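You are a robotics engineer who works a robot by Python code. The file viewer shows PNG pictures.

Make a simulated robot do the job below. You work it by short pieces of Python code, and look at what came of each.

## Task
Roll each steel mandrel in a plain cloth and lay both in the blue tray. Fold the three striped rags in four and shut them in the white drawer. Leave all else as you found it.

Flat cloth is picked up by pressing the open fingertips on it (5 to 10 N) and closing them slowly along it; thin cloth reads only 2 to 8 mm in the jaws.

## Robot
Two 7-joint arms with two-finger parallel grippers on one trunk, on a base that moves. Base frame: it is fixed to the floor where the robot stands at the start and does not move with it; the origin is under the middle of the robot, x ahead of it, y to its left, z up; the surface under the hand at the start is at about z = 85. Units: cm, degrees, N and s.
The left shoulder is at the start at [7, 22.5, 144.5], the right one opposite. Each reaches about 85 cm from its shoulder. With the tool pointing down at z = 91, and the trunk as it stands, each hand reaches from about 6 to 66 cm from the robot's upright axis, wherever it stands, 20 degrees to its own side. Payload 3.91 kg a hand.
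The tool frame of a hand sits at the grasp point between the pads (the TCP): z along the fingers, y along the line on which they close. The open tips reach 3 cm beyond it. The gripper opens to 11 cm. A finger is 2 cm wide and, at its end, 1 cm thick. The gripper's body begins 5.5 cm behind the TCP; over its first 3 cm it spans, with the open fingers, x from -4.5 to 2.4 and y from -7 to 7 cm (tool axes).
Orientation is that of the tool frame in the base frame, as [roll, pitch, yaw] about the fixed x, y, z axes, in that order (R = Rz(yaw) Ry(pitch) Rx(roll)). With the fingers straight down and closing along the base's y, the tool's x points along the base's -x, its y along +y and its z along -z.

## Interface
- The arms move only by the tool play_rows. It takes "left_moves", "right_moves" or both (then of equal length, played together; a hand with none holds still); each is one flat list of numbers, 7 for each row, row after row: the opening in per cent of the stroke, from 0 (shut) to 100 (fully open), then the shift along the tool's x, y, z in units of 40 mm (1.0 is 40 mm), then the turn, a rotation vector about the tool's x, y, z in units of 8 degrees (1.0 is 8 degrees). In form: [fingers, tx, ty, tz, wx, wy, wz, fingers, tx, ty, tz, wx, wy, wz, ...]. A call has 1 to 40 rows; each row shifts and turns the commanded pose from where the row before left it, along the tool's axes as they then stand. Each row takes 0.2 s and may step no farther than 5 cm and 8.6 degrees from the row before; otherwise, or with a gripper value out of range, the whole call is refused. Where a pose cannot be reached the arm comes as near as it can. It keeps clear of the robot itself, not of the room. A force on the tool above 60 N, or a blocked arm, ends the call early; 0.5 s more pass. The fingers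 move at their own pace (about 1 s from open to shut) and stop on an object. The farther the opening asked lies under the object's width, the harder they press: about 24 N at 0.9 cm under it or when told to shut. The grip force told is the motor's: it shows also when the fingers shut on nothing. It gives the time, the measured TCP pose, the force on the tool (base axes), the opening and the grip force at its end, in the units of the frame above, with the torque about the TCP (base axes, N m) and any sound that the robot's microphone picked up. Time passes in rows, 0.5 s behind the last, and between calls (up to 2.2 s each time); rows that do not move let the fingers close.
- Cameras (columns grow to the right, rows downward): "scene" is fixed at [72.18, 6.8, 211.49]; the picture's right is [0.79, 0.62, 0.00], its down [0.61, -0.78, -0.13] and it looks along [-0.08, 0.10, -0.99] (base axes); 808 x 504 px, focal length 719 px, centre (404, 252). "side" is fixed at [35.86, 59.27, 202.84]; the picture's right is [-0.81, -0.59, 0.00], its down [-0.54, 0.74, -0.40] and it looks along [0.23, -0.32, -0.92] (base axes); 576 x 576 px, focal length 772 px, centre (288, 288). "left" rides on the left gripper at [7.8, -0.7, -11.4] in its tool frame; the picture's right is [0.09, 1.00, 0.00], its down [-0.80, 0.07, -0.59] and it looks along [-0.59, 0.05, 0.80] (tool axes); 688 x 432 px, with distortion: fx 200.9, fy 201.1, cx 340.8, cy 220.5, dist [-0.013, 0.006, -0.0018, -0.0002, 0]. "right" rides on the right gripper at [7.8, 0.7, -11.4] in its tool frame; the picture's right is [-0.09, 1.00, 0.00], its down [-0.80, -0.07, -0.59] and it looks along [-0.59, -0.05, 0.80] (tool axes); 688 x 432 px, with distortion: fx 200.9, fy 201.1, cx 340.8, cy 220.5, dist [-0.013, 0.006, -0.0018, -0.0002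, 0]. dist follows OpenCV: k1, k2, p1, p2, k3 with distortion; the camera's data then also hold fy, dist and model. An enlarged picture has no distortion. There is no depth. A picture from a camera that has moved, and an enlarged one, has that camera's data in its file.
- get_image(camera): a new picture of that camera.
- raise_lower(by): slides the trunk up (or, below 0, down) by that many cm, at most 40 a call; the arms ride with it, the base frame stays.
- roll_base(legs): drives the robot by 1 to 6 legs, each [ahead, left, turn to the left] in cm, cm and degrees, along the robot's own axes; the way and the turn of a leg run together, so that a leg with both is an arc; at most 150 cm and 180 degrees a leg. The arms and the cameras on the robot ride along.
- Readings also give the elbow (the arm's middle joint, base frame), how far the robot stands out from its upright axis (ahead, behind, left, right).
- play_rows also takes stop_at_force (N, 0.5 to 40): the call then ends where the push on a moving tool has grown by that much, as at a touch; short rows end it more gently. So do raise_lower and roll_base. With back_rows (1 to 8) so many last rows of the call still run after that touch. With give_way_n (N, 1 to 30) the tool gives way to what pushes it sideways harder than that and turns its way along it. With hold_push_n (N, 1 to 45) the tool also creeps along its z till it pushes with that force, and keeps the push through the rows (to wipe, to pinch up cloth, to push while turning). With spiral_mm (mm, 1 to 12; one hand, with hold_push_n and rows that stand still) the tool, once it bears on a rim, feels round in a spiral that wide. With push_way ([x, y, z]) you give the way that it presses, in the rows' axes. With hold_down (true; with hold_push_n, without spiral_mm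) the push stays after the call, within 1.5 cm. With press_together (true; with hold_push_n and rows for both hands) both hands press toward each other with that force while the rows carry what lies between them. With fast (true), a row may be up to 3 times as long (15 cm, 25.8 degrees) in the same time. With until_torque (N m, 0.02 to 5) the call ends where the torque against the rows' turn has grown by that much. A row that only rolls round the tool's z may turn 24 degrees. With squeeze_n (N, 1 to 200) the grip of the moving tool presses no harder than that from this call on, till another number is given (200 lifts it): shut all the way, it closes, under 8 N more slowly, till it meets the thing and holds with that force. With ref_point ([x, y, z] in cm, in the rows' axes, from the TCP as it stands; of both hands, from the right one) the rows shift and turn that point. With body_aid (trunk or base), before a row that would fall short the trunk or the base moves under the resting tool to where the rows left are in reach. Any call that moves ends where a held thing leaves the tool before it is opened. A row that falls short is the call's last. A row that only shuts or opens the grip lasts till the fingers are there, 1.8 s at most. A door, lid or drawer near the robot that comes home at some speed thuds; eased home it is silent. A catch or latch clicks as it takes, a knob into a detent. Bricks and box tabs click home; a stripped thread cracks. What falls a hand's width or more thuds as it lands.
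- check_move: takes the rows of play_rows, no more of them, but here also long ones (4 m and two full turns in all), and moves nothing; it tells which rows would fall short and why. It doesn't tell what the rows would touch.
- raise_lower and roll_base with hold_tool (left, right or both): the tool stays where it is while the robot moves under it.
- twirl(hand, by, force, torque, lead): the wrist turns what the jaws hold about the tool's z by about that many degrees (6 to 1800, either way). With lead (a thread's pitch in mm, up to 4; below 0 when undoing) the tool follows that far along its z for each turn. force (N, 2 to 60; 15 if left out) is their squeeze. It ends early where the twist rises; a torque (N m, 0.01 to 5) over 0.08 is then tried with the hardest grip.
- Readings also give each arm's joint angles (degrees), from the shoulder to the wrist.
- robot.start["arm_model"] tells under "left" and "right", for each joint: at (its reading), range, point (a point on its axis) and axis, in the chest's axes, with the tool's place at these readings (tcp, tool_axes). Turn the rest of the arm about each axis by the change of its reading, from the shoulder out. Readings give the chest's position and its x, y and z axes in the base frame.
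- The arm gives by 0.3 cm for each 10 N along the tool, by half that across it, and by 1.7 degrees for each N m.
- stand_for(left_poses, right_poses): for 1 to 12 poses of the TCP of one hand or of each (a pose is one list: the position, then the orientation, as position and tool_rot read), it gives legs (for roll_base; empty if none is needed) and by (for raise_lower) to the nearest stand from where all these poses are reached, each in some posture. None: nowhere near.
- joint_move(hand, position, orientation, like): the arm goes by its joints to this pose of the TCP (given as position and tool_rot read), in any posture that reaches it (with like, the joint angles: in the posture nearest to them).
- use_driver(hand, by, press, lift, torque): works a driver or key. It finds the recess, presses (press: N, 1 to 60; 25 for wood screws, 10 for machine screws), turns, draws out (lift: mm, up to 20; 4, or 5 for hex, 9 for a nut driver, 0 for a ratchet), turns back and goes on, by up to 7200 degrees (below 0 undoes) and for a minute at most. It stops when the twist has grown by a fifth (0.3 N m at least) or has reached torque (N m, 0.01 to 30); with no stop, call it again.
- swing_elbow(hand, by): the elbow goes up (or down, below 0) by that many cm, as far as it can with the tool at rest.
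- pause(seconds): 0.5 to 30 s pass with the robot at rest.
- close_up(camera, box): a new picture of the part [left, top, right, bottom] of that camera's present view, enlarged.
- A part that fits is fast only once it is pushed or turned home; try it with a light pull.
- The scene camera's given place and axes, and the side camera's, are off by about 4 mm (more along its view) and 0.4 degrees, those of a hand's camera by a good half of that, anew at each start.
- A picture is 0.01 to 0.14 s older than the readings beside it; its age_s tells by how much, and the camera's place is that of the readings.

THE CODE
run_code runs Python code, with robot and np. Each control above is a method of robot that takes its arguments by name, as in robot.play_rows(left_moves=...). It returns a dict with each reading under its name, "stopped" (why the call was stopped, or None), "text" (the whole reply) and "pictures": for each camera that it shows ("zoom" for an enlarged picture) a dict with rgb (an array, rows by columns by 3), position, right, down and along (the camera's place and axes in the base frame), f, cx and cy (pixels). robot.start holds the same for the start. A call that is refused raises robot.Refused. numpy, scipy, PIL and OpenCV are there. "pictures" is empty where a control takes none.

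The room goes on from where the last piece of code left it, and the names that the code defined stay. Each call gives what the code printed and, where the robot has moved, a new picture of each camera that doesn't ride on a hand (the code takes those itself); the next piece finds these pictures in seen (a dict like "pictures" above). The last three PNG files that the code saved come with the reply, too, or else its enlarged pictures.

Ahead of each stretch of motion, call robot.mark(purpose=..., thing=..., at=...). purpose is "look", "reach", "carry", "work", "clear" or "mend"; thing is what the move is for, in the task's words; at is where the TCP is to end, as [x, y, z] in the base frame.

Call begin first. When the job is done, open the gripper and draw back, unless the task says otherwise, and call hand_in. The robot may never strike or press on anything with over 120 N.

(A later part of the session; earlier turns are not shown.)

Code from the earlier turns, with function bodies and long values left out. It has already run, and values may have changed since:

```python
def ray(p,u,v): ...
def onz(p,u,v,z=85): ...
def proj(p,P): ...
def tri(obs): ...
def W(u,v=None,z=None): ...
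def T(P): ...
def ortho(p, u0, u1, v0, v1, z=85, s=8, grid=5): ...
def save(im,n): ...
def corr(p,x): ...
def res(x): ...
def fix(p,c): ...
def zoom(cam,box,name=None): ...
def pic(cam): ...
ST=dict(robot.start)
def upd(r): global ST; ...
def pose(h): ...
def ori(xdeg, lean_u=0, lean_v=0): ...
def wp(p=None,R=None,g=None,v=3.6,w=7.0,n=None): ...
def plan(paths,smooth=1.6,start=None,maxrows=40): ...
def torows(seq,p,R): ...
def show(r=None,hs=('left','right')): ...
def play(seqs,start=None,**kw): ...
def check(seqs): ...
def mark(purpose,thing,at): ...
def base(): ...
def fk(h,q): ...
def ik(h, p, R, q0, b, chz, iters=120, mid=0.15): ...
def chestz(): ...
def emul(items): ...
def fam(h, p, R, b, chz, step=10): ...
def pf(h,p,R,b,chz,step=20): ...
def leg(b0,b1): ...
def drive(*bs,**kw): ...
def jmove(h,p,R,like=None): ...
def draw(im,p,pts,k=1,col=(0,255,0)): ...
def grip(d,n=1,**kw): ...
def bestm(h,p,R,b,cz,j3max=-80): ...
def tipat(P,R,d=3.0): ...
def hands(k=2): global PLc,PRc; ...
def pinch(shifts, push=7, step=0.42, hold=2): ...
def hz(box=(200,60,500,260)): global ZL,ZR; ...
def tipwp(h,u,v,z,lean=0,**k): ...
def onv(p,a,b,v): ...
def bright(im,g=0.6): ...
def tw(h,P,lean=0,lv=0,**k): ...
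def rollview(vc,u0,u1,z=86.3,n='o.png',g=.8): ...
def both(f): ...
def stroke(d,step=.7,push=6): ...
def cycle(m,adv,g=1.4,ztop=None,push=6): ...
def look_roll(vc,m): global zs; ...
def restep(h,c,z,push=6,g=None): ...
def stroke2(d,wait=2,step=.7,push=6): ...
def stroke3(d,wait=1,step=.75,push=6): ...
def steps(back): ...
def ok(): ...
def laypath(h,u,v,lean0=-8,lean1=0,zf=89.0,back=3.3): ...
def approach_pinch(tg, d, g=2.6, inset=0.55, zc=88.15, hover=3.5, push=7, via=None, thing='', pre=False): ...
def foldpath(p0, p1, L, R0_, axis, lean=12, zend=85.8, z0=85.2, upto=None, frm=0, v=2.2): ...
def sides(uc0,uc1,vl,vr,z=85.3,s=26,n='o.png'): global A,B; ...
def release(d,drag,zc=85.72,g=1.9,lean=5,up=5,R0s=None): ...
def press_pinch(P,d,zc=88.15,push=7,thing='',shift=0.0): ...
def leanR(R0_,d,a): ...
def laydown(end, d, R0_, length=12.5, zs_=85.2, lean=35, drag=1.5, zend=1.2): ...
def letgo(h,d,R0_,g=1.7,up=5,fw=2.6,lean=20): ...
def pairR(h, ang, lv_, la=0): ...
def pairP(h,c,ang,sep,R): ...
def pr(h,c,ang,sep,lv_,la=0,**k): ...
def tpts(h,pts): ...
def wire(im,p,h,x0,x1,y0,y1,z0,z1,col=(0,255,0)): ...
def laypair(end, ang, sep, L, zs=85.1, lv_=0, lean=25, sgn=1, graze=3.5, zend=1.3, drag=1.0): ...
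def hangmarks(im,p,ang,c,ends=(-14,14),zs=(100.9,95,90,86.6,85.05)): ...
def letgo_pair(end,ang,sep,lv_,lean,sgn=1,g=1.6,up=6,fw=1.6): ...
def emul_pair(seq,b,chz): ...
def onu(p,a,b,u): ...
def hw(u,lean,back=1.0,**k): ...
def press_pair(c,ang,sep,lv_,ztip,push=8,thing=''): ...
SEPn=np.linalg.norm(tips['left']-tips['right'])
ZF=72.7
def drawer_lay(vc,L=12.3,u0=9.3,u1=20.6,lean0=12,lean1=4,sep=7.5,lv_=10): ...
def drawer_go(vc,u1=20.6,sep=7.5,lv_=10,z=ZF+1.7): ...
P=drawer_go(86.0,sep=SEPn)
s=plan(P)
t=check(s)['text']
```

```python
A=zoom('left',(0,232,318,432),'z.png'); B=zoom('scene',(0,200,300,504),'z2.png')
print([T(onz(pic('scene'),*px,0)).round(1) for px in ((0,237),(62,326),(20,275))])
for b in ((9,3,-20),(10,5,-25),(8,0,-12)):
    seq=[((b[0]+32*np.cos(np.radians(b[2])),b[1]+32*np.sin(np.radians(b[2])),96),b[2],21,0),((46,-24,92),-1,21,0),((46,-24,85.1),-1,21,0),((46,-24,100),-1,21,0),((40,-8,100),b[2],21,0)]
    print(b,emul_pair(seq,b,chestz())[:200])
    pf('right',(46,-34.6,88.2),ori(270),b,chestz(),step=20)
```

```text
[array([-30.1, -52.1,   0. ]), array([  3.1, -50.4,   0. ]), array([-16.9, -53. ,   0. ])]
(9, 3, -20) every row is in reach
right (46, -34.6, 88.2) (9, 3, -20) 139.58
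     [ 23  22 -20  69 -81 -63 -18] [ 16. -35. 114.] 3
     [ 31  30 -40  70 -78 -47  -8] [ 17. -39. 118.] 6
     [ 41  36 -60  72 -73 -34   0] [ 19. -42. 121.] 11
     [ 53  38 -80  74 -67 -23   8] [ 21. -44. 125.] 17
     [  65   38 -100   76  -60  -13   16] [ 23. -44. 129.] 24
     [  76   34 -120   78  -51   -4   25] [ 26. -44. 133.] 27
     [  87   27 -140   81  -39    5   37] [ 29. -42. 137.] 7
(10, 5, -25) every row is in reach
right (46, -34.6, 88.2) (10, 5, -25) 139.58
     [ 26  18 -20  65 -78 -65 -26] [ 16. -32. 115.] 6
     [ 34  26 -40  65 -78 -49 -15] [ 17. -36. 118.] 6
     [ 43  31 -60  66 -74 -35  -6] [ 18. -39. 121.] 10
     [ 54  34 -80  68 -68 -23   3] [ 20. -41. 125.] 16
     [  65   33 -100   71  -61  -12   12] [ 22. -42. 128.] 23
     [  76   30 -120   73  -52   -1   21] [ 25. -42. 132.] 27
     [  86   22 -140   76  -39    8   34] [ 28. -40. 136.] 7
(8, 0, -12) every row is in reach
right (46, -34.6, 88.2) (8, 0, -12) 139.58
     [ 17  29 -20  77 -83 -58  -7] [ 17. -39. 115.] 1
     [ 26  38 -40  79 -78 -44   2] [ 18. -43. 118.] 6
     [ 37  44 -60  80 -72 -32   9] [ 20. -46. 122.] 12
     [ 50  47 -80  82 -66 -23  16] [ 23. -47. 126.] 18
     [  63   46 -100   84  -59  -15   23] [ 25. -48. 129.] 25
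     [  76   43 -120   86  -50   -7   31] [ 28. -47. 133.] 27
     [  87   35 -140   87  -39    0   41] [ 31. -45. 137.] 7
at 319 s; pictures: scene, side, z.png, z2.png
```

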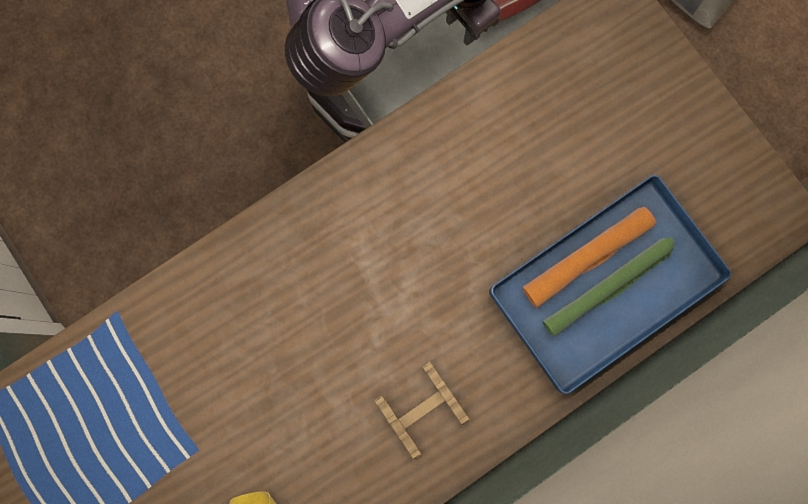

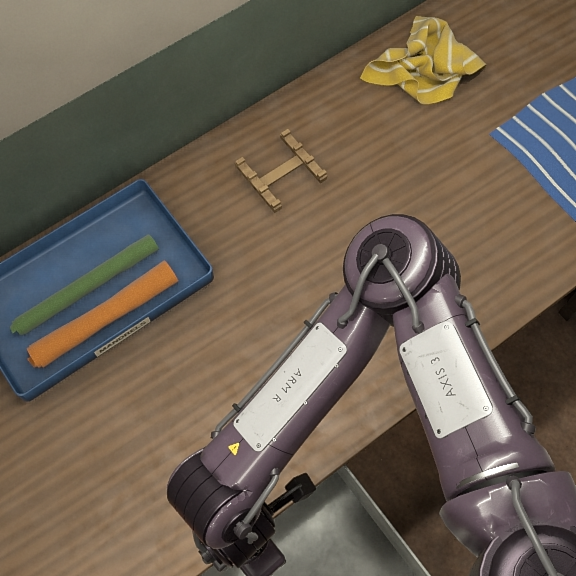

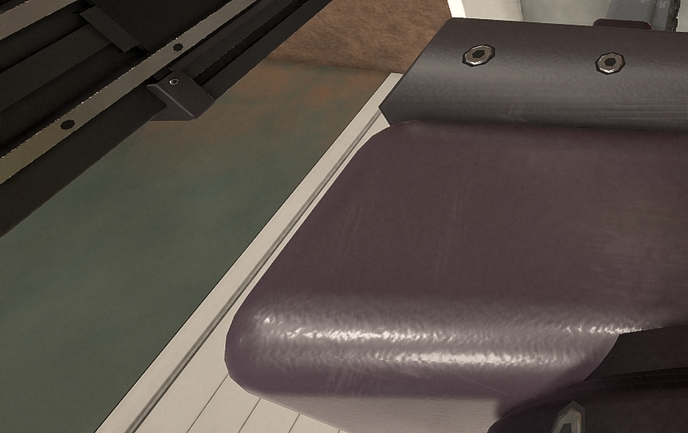

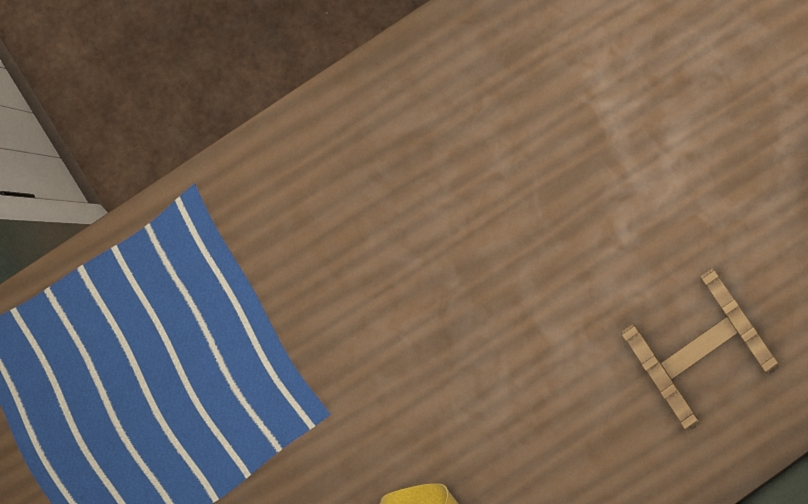

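```python
mark('reach','blue striped rag',(46,-34.6,88.2))
drive((-4,34,-10),(11,7,-27)); show()
path=both(lambda h:[pr(h,(46,-23.8,92.5),-2,21,0,g=3.6)])
s=plan(path); t=check(s)['text']; print(len(s['left']),t)
if t.startswith('every'):
    r=play(s); show(r); print(ST['stands out'])
    A=zoom('left',(60,0,620,300)); B=zoom('right',(68,0,628,300)); S=zoom('scene',(0,300,230,504))
    save(bright(np.hstack([ortho(A,28,64,-26,-5,z=85.15,s=24,grid=2),ortho(B,28,64,-43,-22,z=85.15,s=24,grid=2)]),.8),'o.png'); save(np.hstack([A['rgb'],B['rgb']]),'h.png')
```

```text
base [ 10.77   7.16 -27.6 ] stands out [40.0, 26.0, 45.0, 44.0] None
left p [43.92  2.12 99.19] x [0.54 0.84 0.  ] z [ 0. -0. -1.] F [ 0.2 -1.   0.5] w 3.62 gf 0.0 q [79, 34, -108, 119, -73, -20, 79] el [ 57.  26. 134.]
right p [ 32.63 -15.55  99.11] x [-0.54 -0.84  0.  ] z [ 0.   -0.01 -1.  ] F [ 0.4 -1.9 -1.3] w 3.62 gf 0.0 q [84, 33, -115, 123, -68, -20, 93] el [ 23. -41. 136.]
9 every row is in reach
left p [ 46.53 -13.46  95.46] x [0.03 1.   0.01] z [ 0.    0.01 -1.  ] F [ 1.1 -1.3 -0.1] w 3.62 gf 0.0 q [75, 7, -104, 83, -72, -13, 101] el [ 54.  13. 131.]
right p [ 45.76 -34.44  95.34] x [-0.03 -1.   -0.  ] z [ 0.  0. -1.] F [ 0.6 -1.1  0.4] w 3.62 gf 0.0 q [88, 34, -121, 84, -57, 1, 25] el [ 22. -41. 137.]
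   left joints allow a turn about the tool's z of [300.0, -80.0]
   right joints allow a turn about the tool's z of [160.0, -210.0]
[56.0, 26.0, 31.0, 46.0]
at 326 s; pictures: scene, side, o.png, h.png
```

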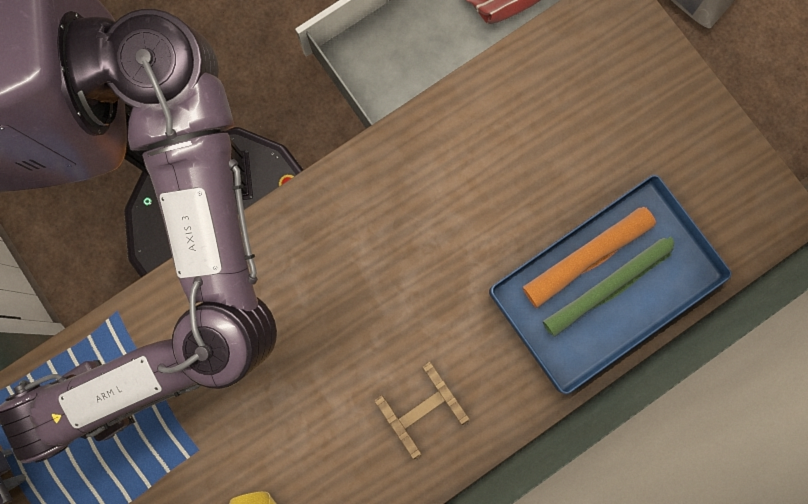

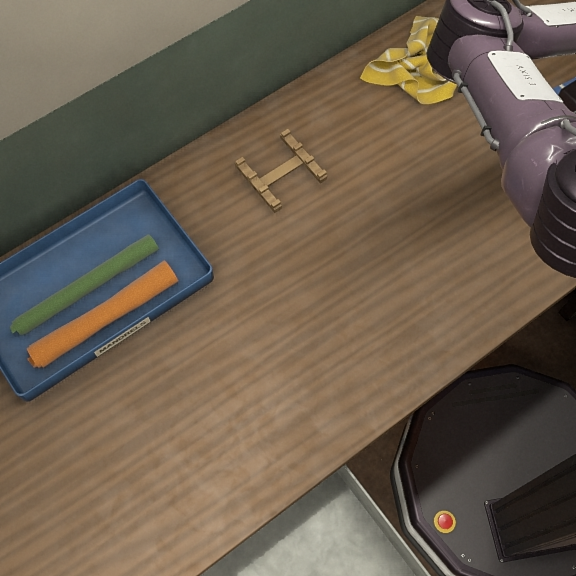

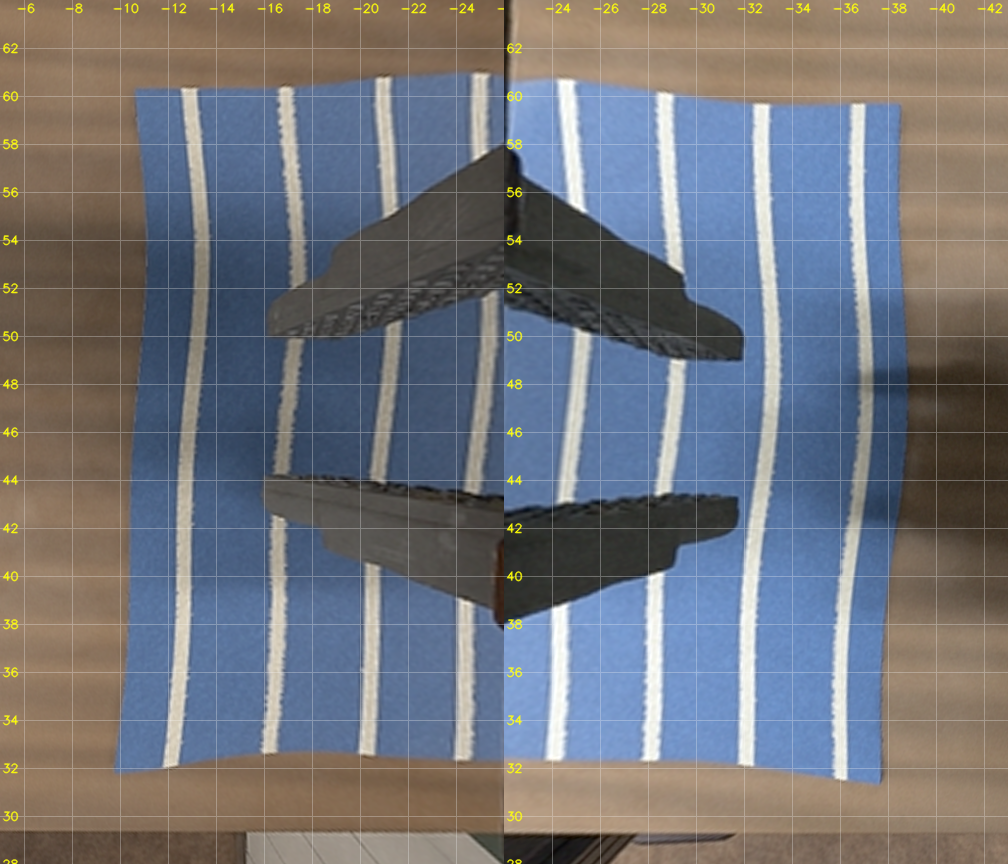

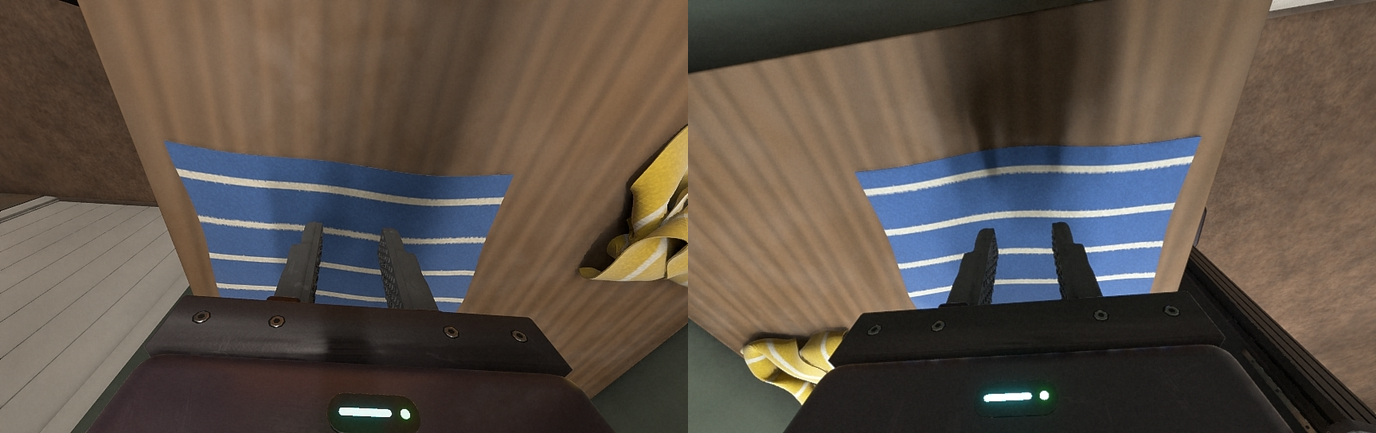

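```python
CB=np.array([46.0,-24.65]); AB=-1.5; SB=19.5
s=plan(both(lambda h:[pr(h,(*CB,88.3),AB,SB,0,v=2.4),pr(h,(*CB,85.9),AB,SB,0,v=1.3)])); t=check(s)['text']; print(t)
if t.startswith('every'):
    mark('reach','blue striped rag',(45.7,-34.4,88.2)); r=play(s); show(r)
    r=press_pair(CB,AB,SB,0,85.15,push=7.5,thing='blue striped rag')
    r=pinch({'left':[0,0,0],'right':[0,0,0]},push=7.5); show(r)
    A=zoom('left',(40,0,640,300)); B=zoom('right',(48,0,648,300))
    save(bright(np.hstack([ortho(A,28,64,-22,-5,z=85.15,s=24,grid=2),ortho(B,28,64,-43,-26,z=85.15,s=24,grid=2)]),.8),'o.png'); save(np.hstack([A['rgb'],B['rgb']]),'h.png')
```

```text
every row is in reach
left p [ 46.2  -14.96  88.89] x [ 0.03  1.   -0.  ] z [ 0. -0. -1.] F [ 1.2 -0.2  1.6] w 3.62 gf 0.1 q [69, 2, -110, 70, -64, -14, 95] el [ 51.  11. 128.]
right p [ 45.71 -34.41  88.92] x [-0.03 -1.   -0.  ] z [-0.  0. -1.] F [ 1.4 -0.7  0.1] w 3.62 gf 0.1 q [80, 29, -124, 74, -50, 1, 23] el [ 24. -39. 134.]
   left joints allow a turn about the tool's z of [290.0, -210.0]
   right joints allow a turn about the tool's z of [170.0, -210.0]
left p [ 46.2  -14.9   88.17] x [0.02 1.   0.  ] z [-0.  0. -1.] F [-0.4  1.4  5.9] w 3.62 gf 0.2 q [68, 1, -110, 68, -63, -13, 94] el [ 51.  10. 128.]
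right p [ 45.86 -34.38  88.13] x [-0.03 -1.    0.  ] z [-0. -0. -1.] F [ 0.8 -1.   9.5] w 3.6 gf 0.1 q [79, 28, -124, 72, -50, 2, 22] el [ 24. -39. 133.]
   left_mean force [-0.1, 1.71, 7.66]
   right_mean force [0.96, -1.69, 8.72]
   left joints allow a turn about the tool's z of [290.0, -210.0]
   right joints allow a turn about the tool's z of [340.0, -200.0]
left p [ 46.28 -14.98  88.17] x [ 0.02  1.   -0.  ] z [-0. -0. -1.] F [ 1.7 -0.7  7.2] w 0.23 gf 23.6 q [68, 1, -110, 68, -63, -14, 94] el [ 51.  10. 127.]
right p [ 45.83 -34.39  88.13] x [-0.03 -1.   -0.  ] z [ 0.01  0.   -1.  ] F [ 0.4 -1.7  7.3] w 0.23 gf 23.9 q [79, 29, -124, 72, -49, 1, 22] el [ 24. -39. 133.]
   left_mean force [0.06, 0.67, 7.38]
   right_mean force [-0.1, -1.57, 7.45]
   left joints allow a turn about the tool's z of [290.0, -210.0]
   right joints allow a turn about the tool's z of [340.0, -200.0]
at 346 s; pictures: scene, side, o.png, h.png
```

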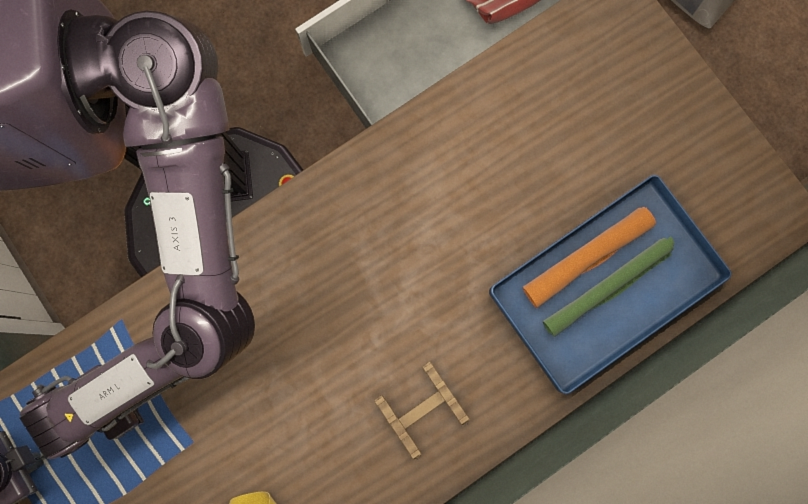

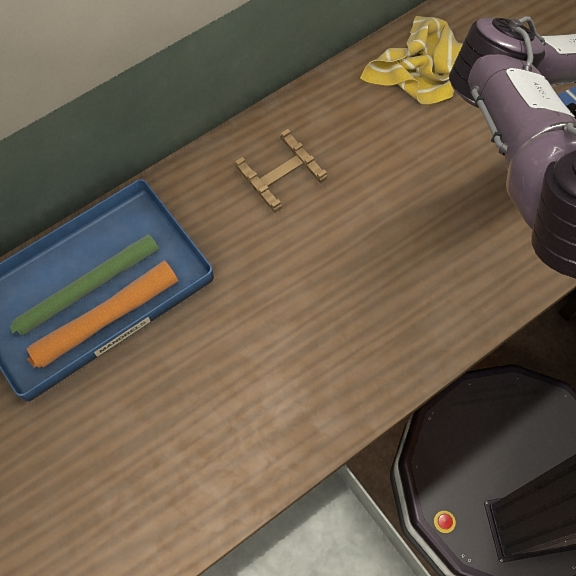

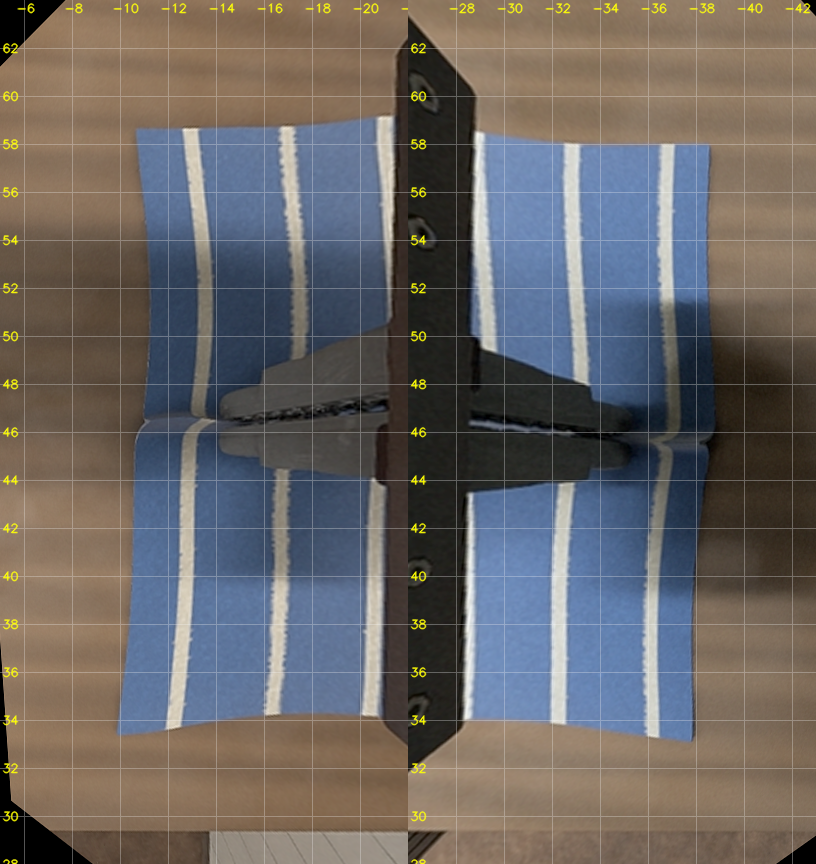

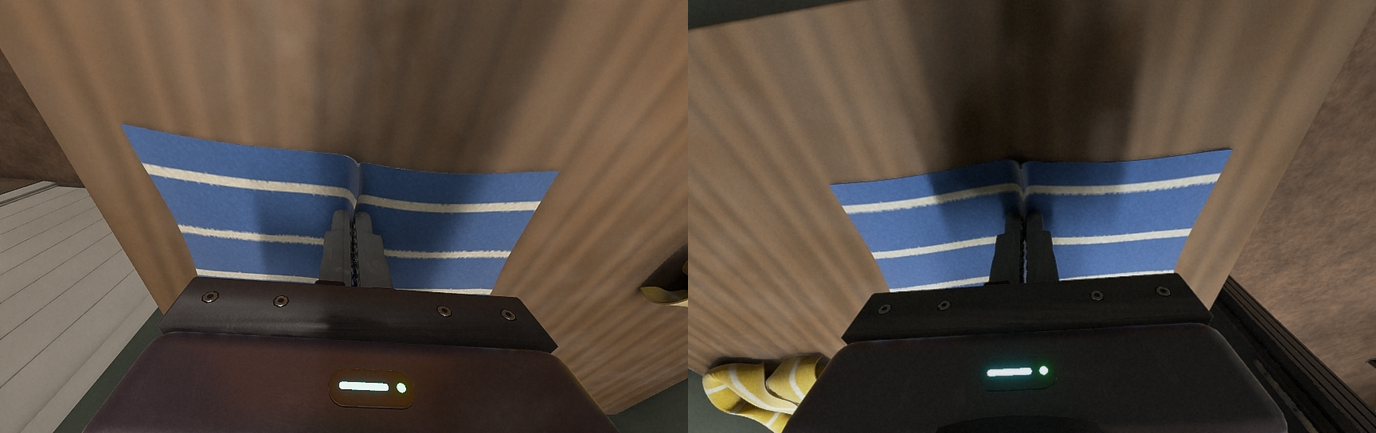

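```python
tips=both(lambda h:pose(h)[0]+3*pose(h)[1].as_matrix()[:,2]); cc=(tips['left']+tips['right'])/2; SB=np.linalg.norm(tips['left']-tips['right']); print(cc,SB)
b=base(); hd=np.radians(b[2]); cp=b[:2]+30*np.array([np.cos(hd),np.sin(hd)])+np.array([-np.sin(hd),np.cos(hd)])*2
lift=both(lambda h:[pr(h,(cc[0],cc[1],87),AB,SB,0,v=.8),pr(h,(cc[0]-.5,cc[1]+1,97),AB-2,SB,0,v=2.2),pr(h,(cc[0]-2,cc[1]+5,100),AB-10,SB,0,v=2.4),pr(h,(*cp,100),b[2]-10,SB,0,v=2.8)])
s=plan(lift); t=check(s)['text']; print(len(s['left']),t)
if t.startswith('every'):
    mark('work','blue striped rag',lift['right'][-1]['p']); r=play(s); show(r)
    hz((250,60,440,240))
    for bb,vs in (((-4,52,18),65),((-4,55,15),65),((-4,55,15),69),((-5,55,18),70)):
        seq=[((25.5,vs,100),0,SB,0,8),((25.5,vs,94),0,SB,0,10),((36,vs,93.5),0,SB,0,10),((44.3,vs,86.4),0,SB,0,14),((45.5,vs,92),0,SB,0,0),((39,vs,93),50,16,8),((38.7,vs,90),90,8.5,8),((38.7,vs,85.3),90,8.5,8),((38.7,vs,99),88,8.5,8),((28,68,99),40,8.5,8),((14,70.5,92),0,8.5,8,4),((9.3,70.5,86),0,8.5,8,12),((20.6,70.5,74.4),0,8.5,8,4)]
        print(bb,vs,emul_pair(seq,bb,chestz())[:260])
```

```text
[ 46.05831896 -24.6816922   85.15002742] 19.406115382967243
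19 every row is in reach
left p [ 44.13   3.5  102.72] x [ 0.6  0.8 -0. ] z [-0.  0. -1.] F [0.6 0.2 0.2] w 0.2 gf 23.8 q [91, 36, -115, 126, -70, -13, 79] el [ 57.  27. 139.]
right p [ 32.42 -11.95 102.74] x [-0.6  -0.8   0.01] z [-0.01 -0.   -1.  ] F [ 0.2 -0.8  0.5] w 0.2 gf 23.5 q [90, 24, -114, 127, -71, -14, 110] el [ 27. -38. 139.]
   left joints allow a turn about the tool's z of [260.0, -90.0]
   right joints allow a turn about the tool's z of [60.0, -290.0]
(-4, 52, 18) 65 every row is in reach
(-4, 55, 15) 65 every row is in reach
(-4, 55, 15) 69 every row is in reach
(-5, 55, 18) 70 left hand would fall short: row 4 (row 4: joint 3 at its end (1 is at the shoulder); short by 0.8 cm and 0.0 degrees; another posture of the arm reaches the last pose; with body_aid the robot looks for a place from which the rows are in reach)
at 351 s; pictures: scene, side, h.png
```

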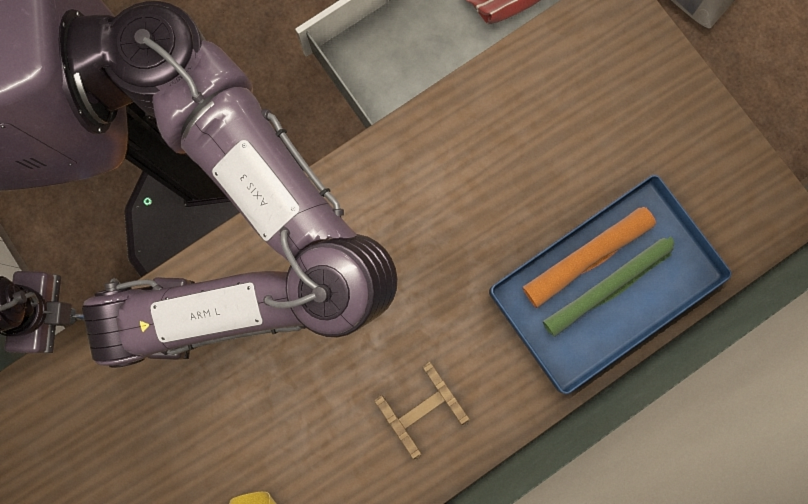

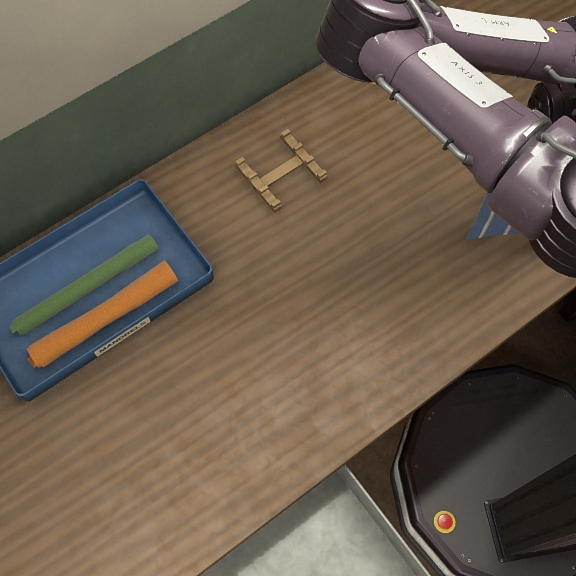

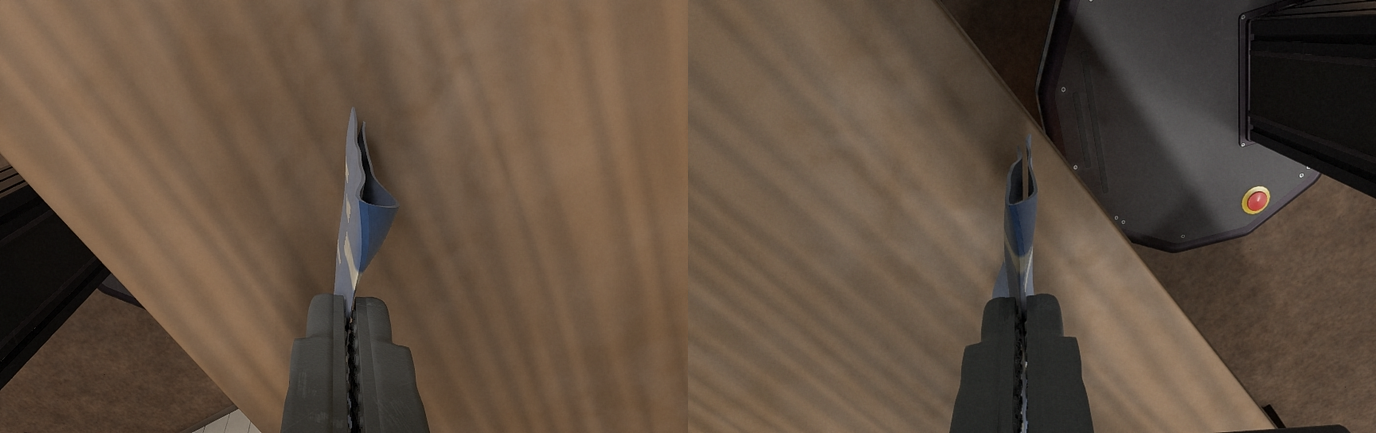

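```python
VS=67
mark('carry','blue striped rag',(44.5,VS-9.7,89.3))
drive((-4,31,-2),(-4,55,15)); show()
path=both(lambda h:[pr(h,(25.8,VS,97.5),0,SB,0,6,v=2.2),pr(h,(26.5,VS,94.2),0,SB,0,10,v=1.8),pr(h,(30,VS,93.6),0,SB,0,10,v=1.7),pr(h,(36.5,VS,93.2),0,SB,0,10,v=1.9),
     pr(h,(43.2,VS,87.3),0,SB,0,14,v=1.9),pr(h,(44.5,VS,86.4),0,SB,0,14,v=1.0)])
s=plan(path); t=check(s)['text']; print(len(s['left']),t)
if t.startswith('every'):
    r=play(s); show(r)
    sides(27,51,VS+9.7,VS-9.7)
```

```text
base [-3.6  55.18 15.  ] stands out [42.0, 26.0, 46.0, 40.0] None
left p [ 23.68  75.11 102.75] x [-0.09  1.   -0.  ] z [ 0. -0. -1.] F [-0.1 -0.6  0.5] w 0.2 gf 23.7 q [91, 36, -115, 127, -70, -14, 79] el [ 18. 101. 139.]
right p [ 25.5   55.77 102.74] x [ 0.09 -1.    0.01] z [-0.   -0.01 -1.  ] F [2.  0.4 0.1] w 0.2 gf 24.3 q [90, 25, -114, 127, -71, -15, 110] el [ 39.  32. 139.]
18 every row is in reach
left p [45.32 76.57 89.35] x [-0.01  1.    0.  ] z [-0.24  0.   -0.97] F [-0.6 -0.1  1.8] w 0.2 gf 23.8 q [73, -9, -130, 29, -67, 29, 30] el [ 26.  80. 130.]
right p [45.34 57.18 89.3 ] x [ 0. -1. -0.] z [-0.24  0.   -0.97] F [ 1.  -1.3 -1.1] w 0.2 gf 24.2 q [77, 14, -120, 63, -60, 15, 67] el [ 38.  37. 132.]
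   left joints allow a turn about the tool's z of [220.0, -150.0]
   right joints allow a turn about the tool's z of [120.0, -250.0]
at 360 s; pictures: scene, side, o.png, h.png
```

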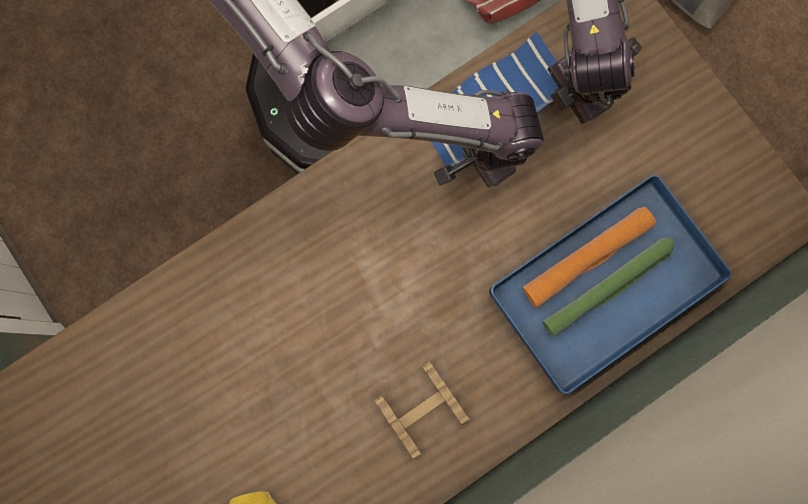

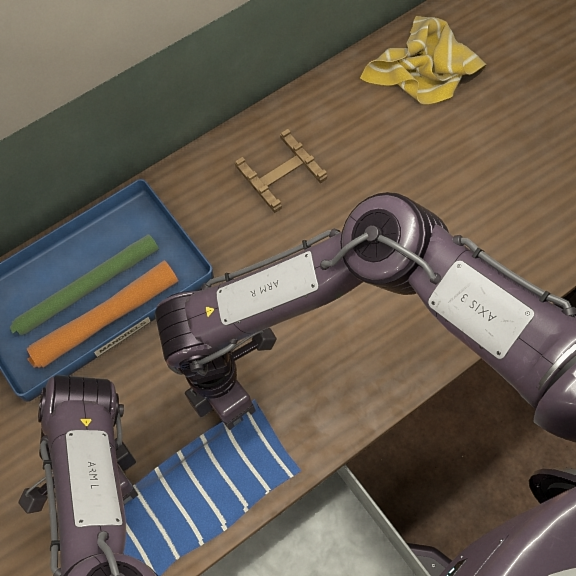

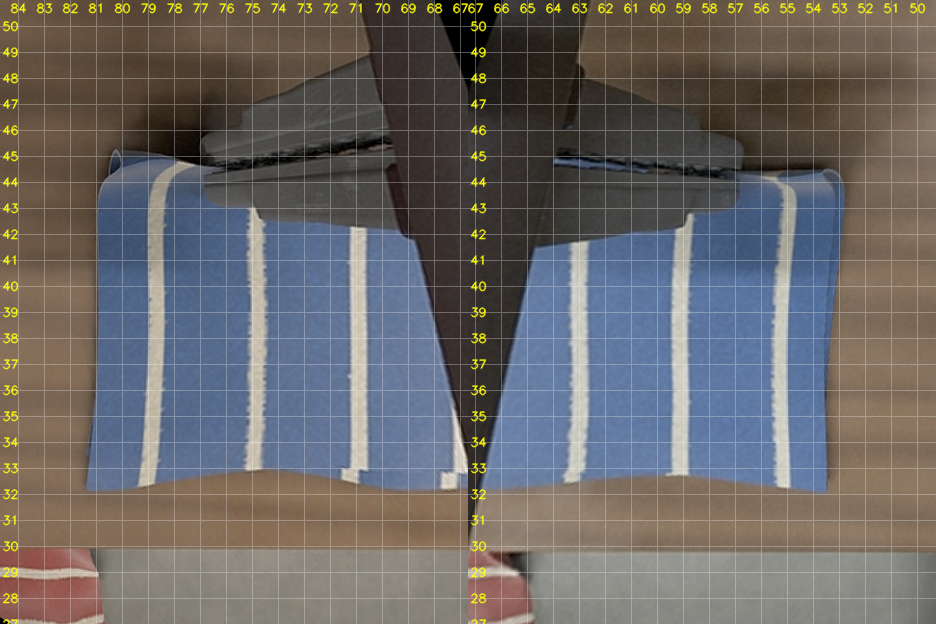

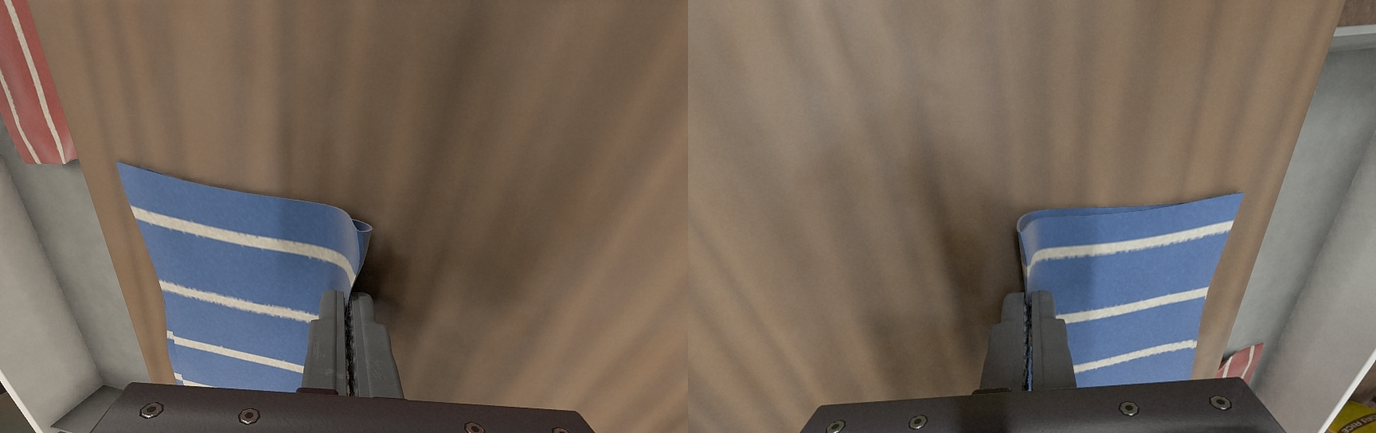

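```python
P=letgo_pair((44.5,VS,86.4),0,SB,0,14,fw=1.4,up=5)
for h in P: P[h]+=[pr(h,(41,VS,93.5),35,17,5,g=3.65),pr(h,(39.2,VS,91.5),80,9.5,8.5)]
s=plan(P); t=check(s)['text']; print(len(s['left']),t)
if t.startswith('every'):
    mark('reach','blue striped rag',P['right'][-1]['p']); r=play(s); show(r)
    A=zoom('left',(40,0,640,300)); B=zoom('right',(48,0,648,300)); S=zoom('side',(90,376,320,576))
    save(bright(np.vstack([ortho(B,37,51,49,85,z=85.35,s=30,grid=2),ortho(A,28,42,49,85,z=85.3,s=30,grid=2)]),.8),'o.png'); save(np.hstack([A['rgb'],B['rgb']]),'h.png')
    save(ortho(S,28,51,49,85,z=85.3,s=30,grid=2),'o2.png')
```

```text
21 every row is in reach
left p [34.13 67.89 94.54] x [-0.97  0.18 -0.14] z [ 0.14 -0.03 -0.99] F [-0.2  0.3  0.7] w 3.6 gf 0.1 q [68, 22, -101, 98, -67, -29, 137] el [ 20.  95. 129.]
right p [44.31 65.99 94.41] x [ 0.97 -0.17 -0.15] z [-0.14  0.02 -0.99] F [ 1.7 -2.1 -0.4] w 3.71 gf 0.1 q [87, 3, -127, 68, -54, 18, 4] el [ 38.  43. 137.]
   left joints allow a turn about the tool's z of [330.0, -40.0]
   right joints allow a turn about the tool's z of [190.0, -190.0]
at 365 s; pictures: scene, side, o.png, h.png, o2.png
```

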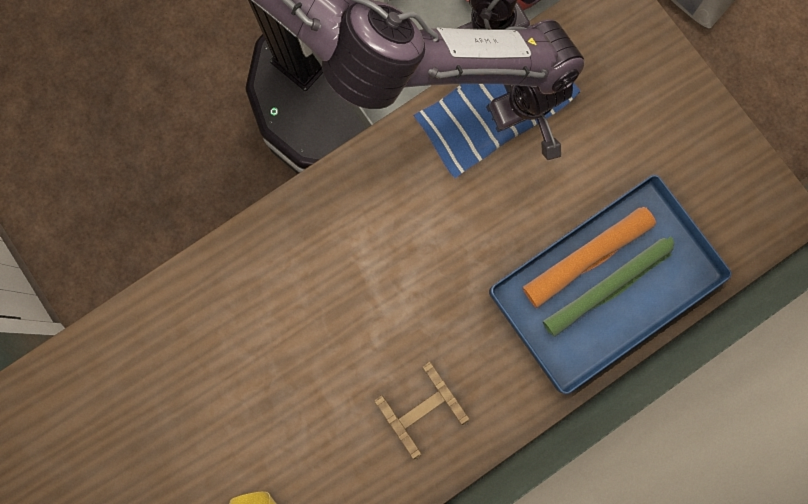

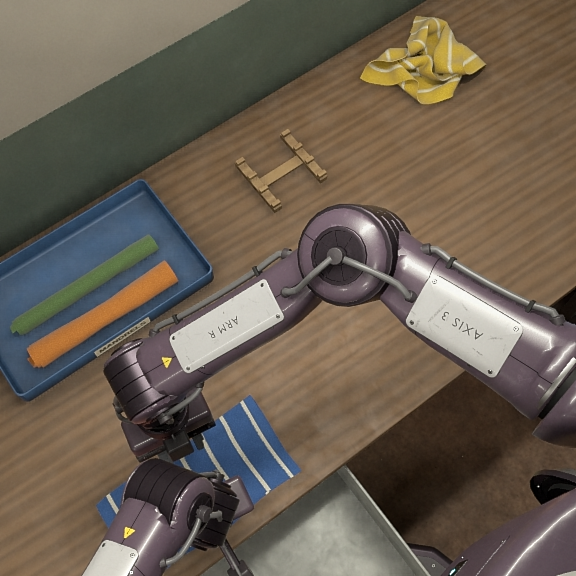

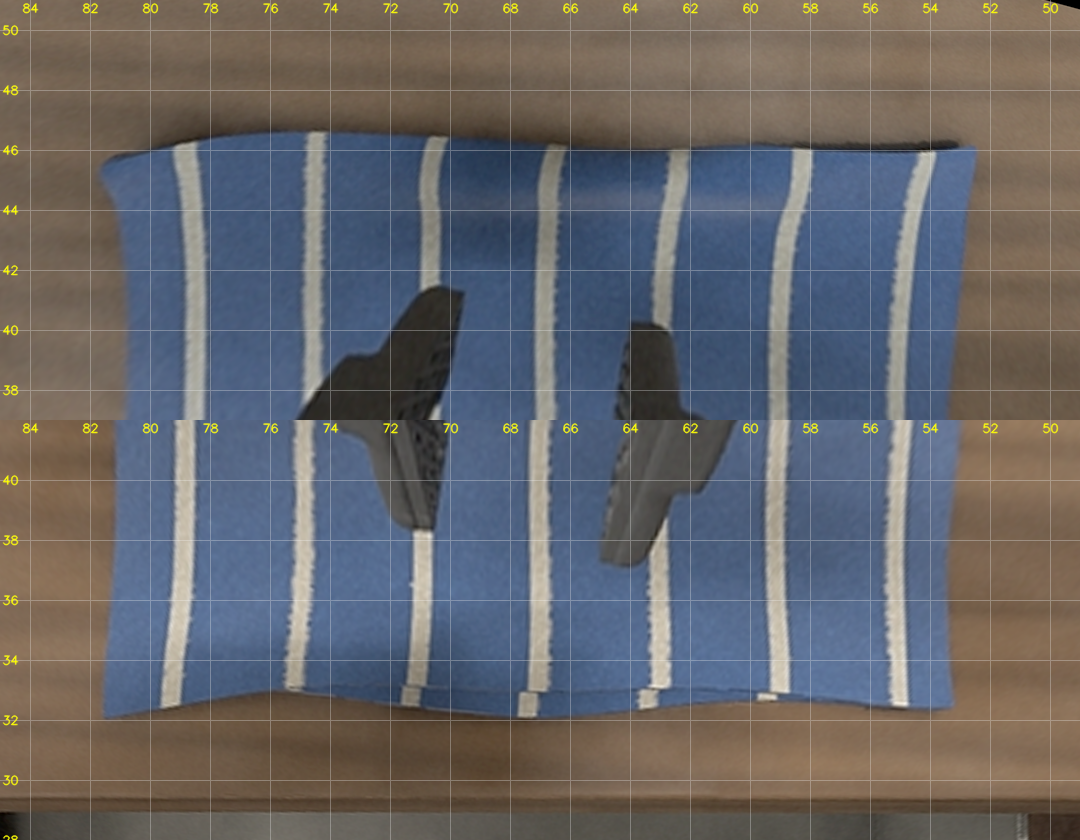

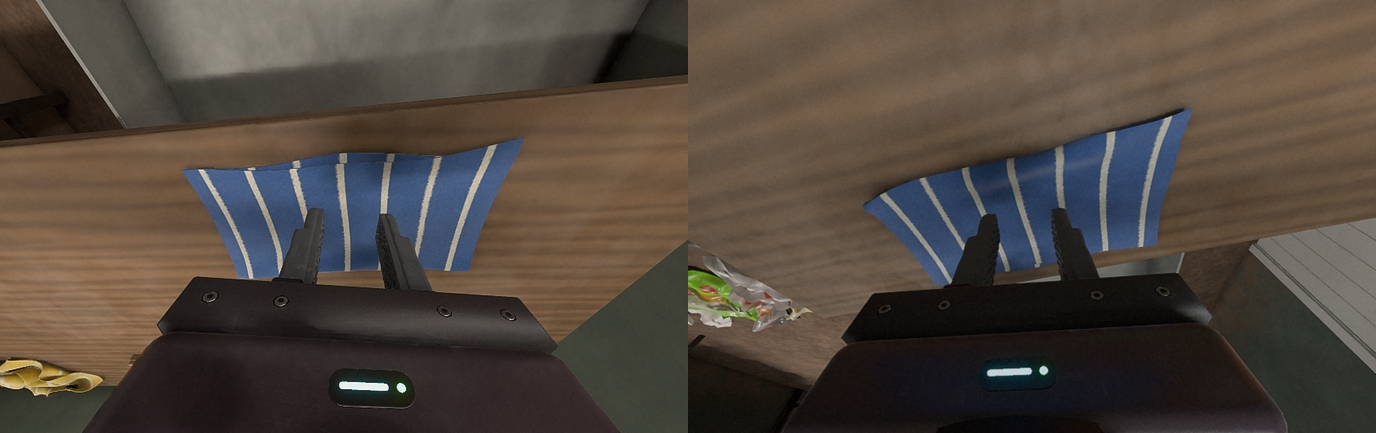

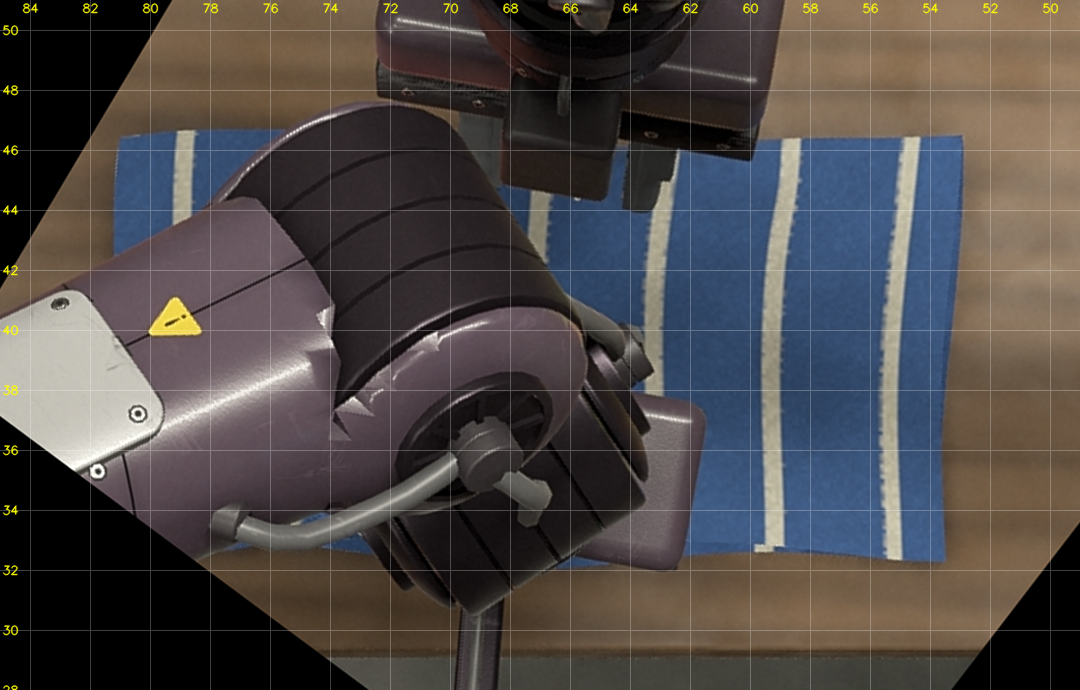

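```python
C2=np.array([39.5,66.65]); A2=89.5; SEP2=8.3; LV2=8.5
s=plan(both(lambda h:[pr(h,(*C2,88.3),A2,SEP2,LV2,v=2,w=4),pr(h,(*C2,86.3),A2,SEP2,LV2,v=1.3)])); t=check(s)['text']; print(t)
if t.startswith('every'):
    mark('reach','blue striped rag',(44.1,66.65,88.3)); r=play(s); show(r)
    r=press_pair(C2,A2,SEP2,LV2,85.4,push=8,thing='blue striped rag')
    r=pinch({'left':[0,0,0],'right':[0,0,0]},push=8); show(r)
    A=zoom('left',(40,0,640,300)); B=zoom('right',(48,0,648,300))
    save(bright(np.vstack([ortho(B,39,51,49,85,z=85.35,s=30,grid=2),ortho(A,28,40,49,85,z=85.3,s=30,grid=2)]),.8),'o.png'); hz((200,80,490,260))
```

```text
every row is in reach
left p [34.89 66.69 89.22] x [-0.99  0.01 -0.15] z [ 0.15 -0.   -0.99] F [0.1 0.  1. ] w 3.6 gf 0.1 q [62, 16, -103, 87, -61, -32, 140] el [ 20.  92. 126.]
right p [44.07 66.67 89.28] x [ 0.99 -0.01 -0.15] z [-0.15  0.   -0.99] F [ 0.6 -0.2 -0.1] w 3.71 gf 0.1 q [78, -2, -127, 55, -54, 18, -11] el [ 36.  45. 132.]
   left joints allow a turn about the tool's z of [170.0, -160.0]
   right joints allow a turn about the tool's z of [160.0, -170.0]
left p [34.88 66.63 88.41] x [-0.99  0.01 -0.15] z [ 0.15 -0.   -0.99] F [-1.1  0.4  8.2] w 3.6 gf 0.0 q [61, 16, -103, 85, -60, -32, 139] el [ 20.  92. 125.]
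right p [44.02 66.68 88.29] x [ 0.99 -0.01 -0.15] z [-0.15  0.   -0.99] F [ 1.3 -1.6  8. ] w 3.57 gf 0.1 q [76, -3, -127, 52, -54, 18, -12] el [ 36.  46. 132.]
   left_mean force [-0.59, 0.35, 8.16]
   right_mean force [0.53, -1.95, 10.31]
   left joints allow a turn about the tool's z of [160.0, -150.0]
   right joints allow a turn about the tool's z of [160.0, -170.0]
left p [34.97 66.71 88.4 ] x [-0.99  0.01 -0.15] z [ 0.15 -0.   -0.99] F [1.3 0.7 7.5] w 0.0 gf 19.1 q [61, 16, -103, 85, -60, -32, 138] el [ 20.  92. 125.]
right p [44.01 66.74 88.31] x [ 0.99 -0.01 -0.15] z [-0.15 -0.   -0.99] F [ 0.4 -0.4  9.1] w 0.23 gf 23.7 q [76, -3, -128, 52, -54, 18, -12] el [ 36.  46. 132.]
   left_mean force [0.33, 0.32, 7.97]
   right_mean force [1.15, -0.41, 7.87]
   left joints allow a turn about the tool's z of [160.0, -150.0]
   right joints allow a turn about the tool's z of [160.0, -160.0]
at 373 s; pictures: scene, side, o.png, h.png
```

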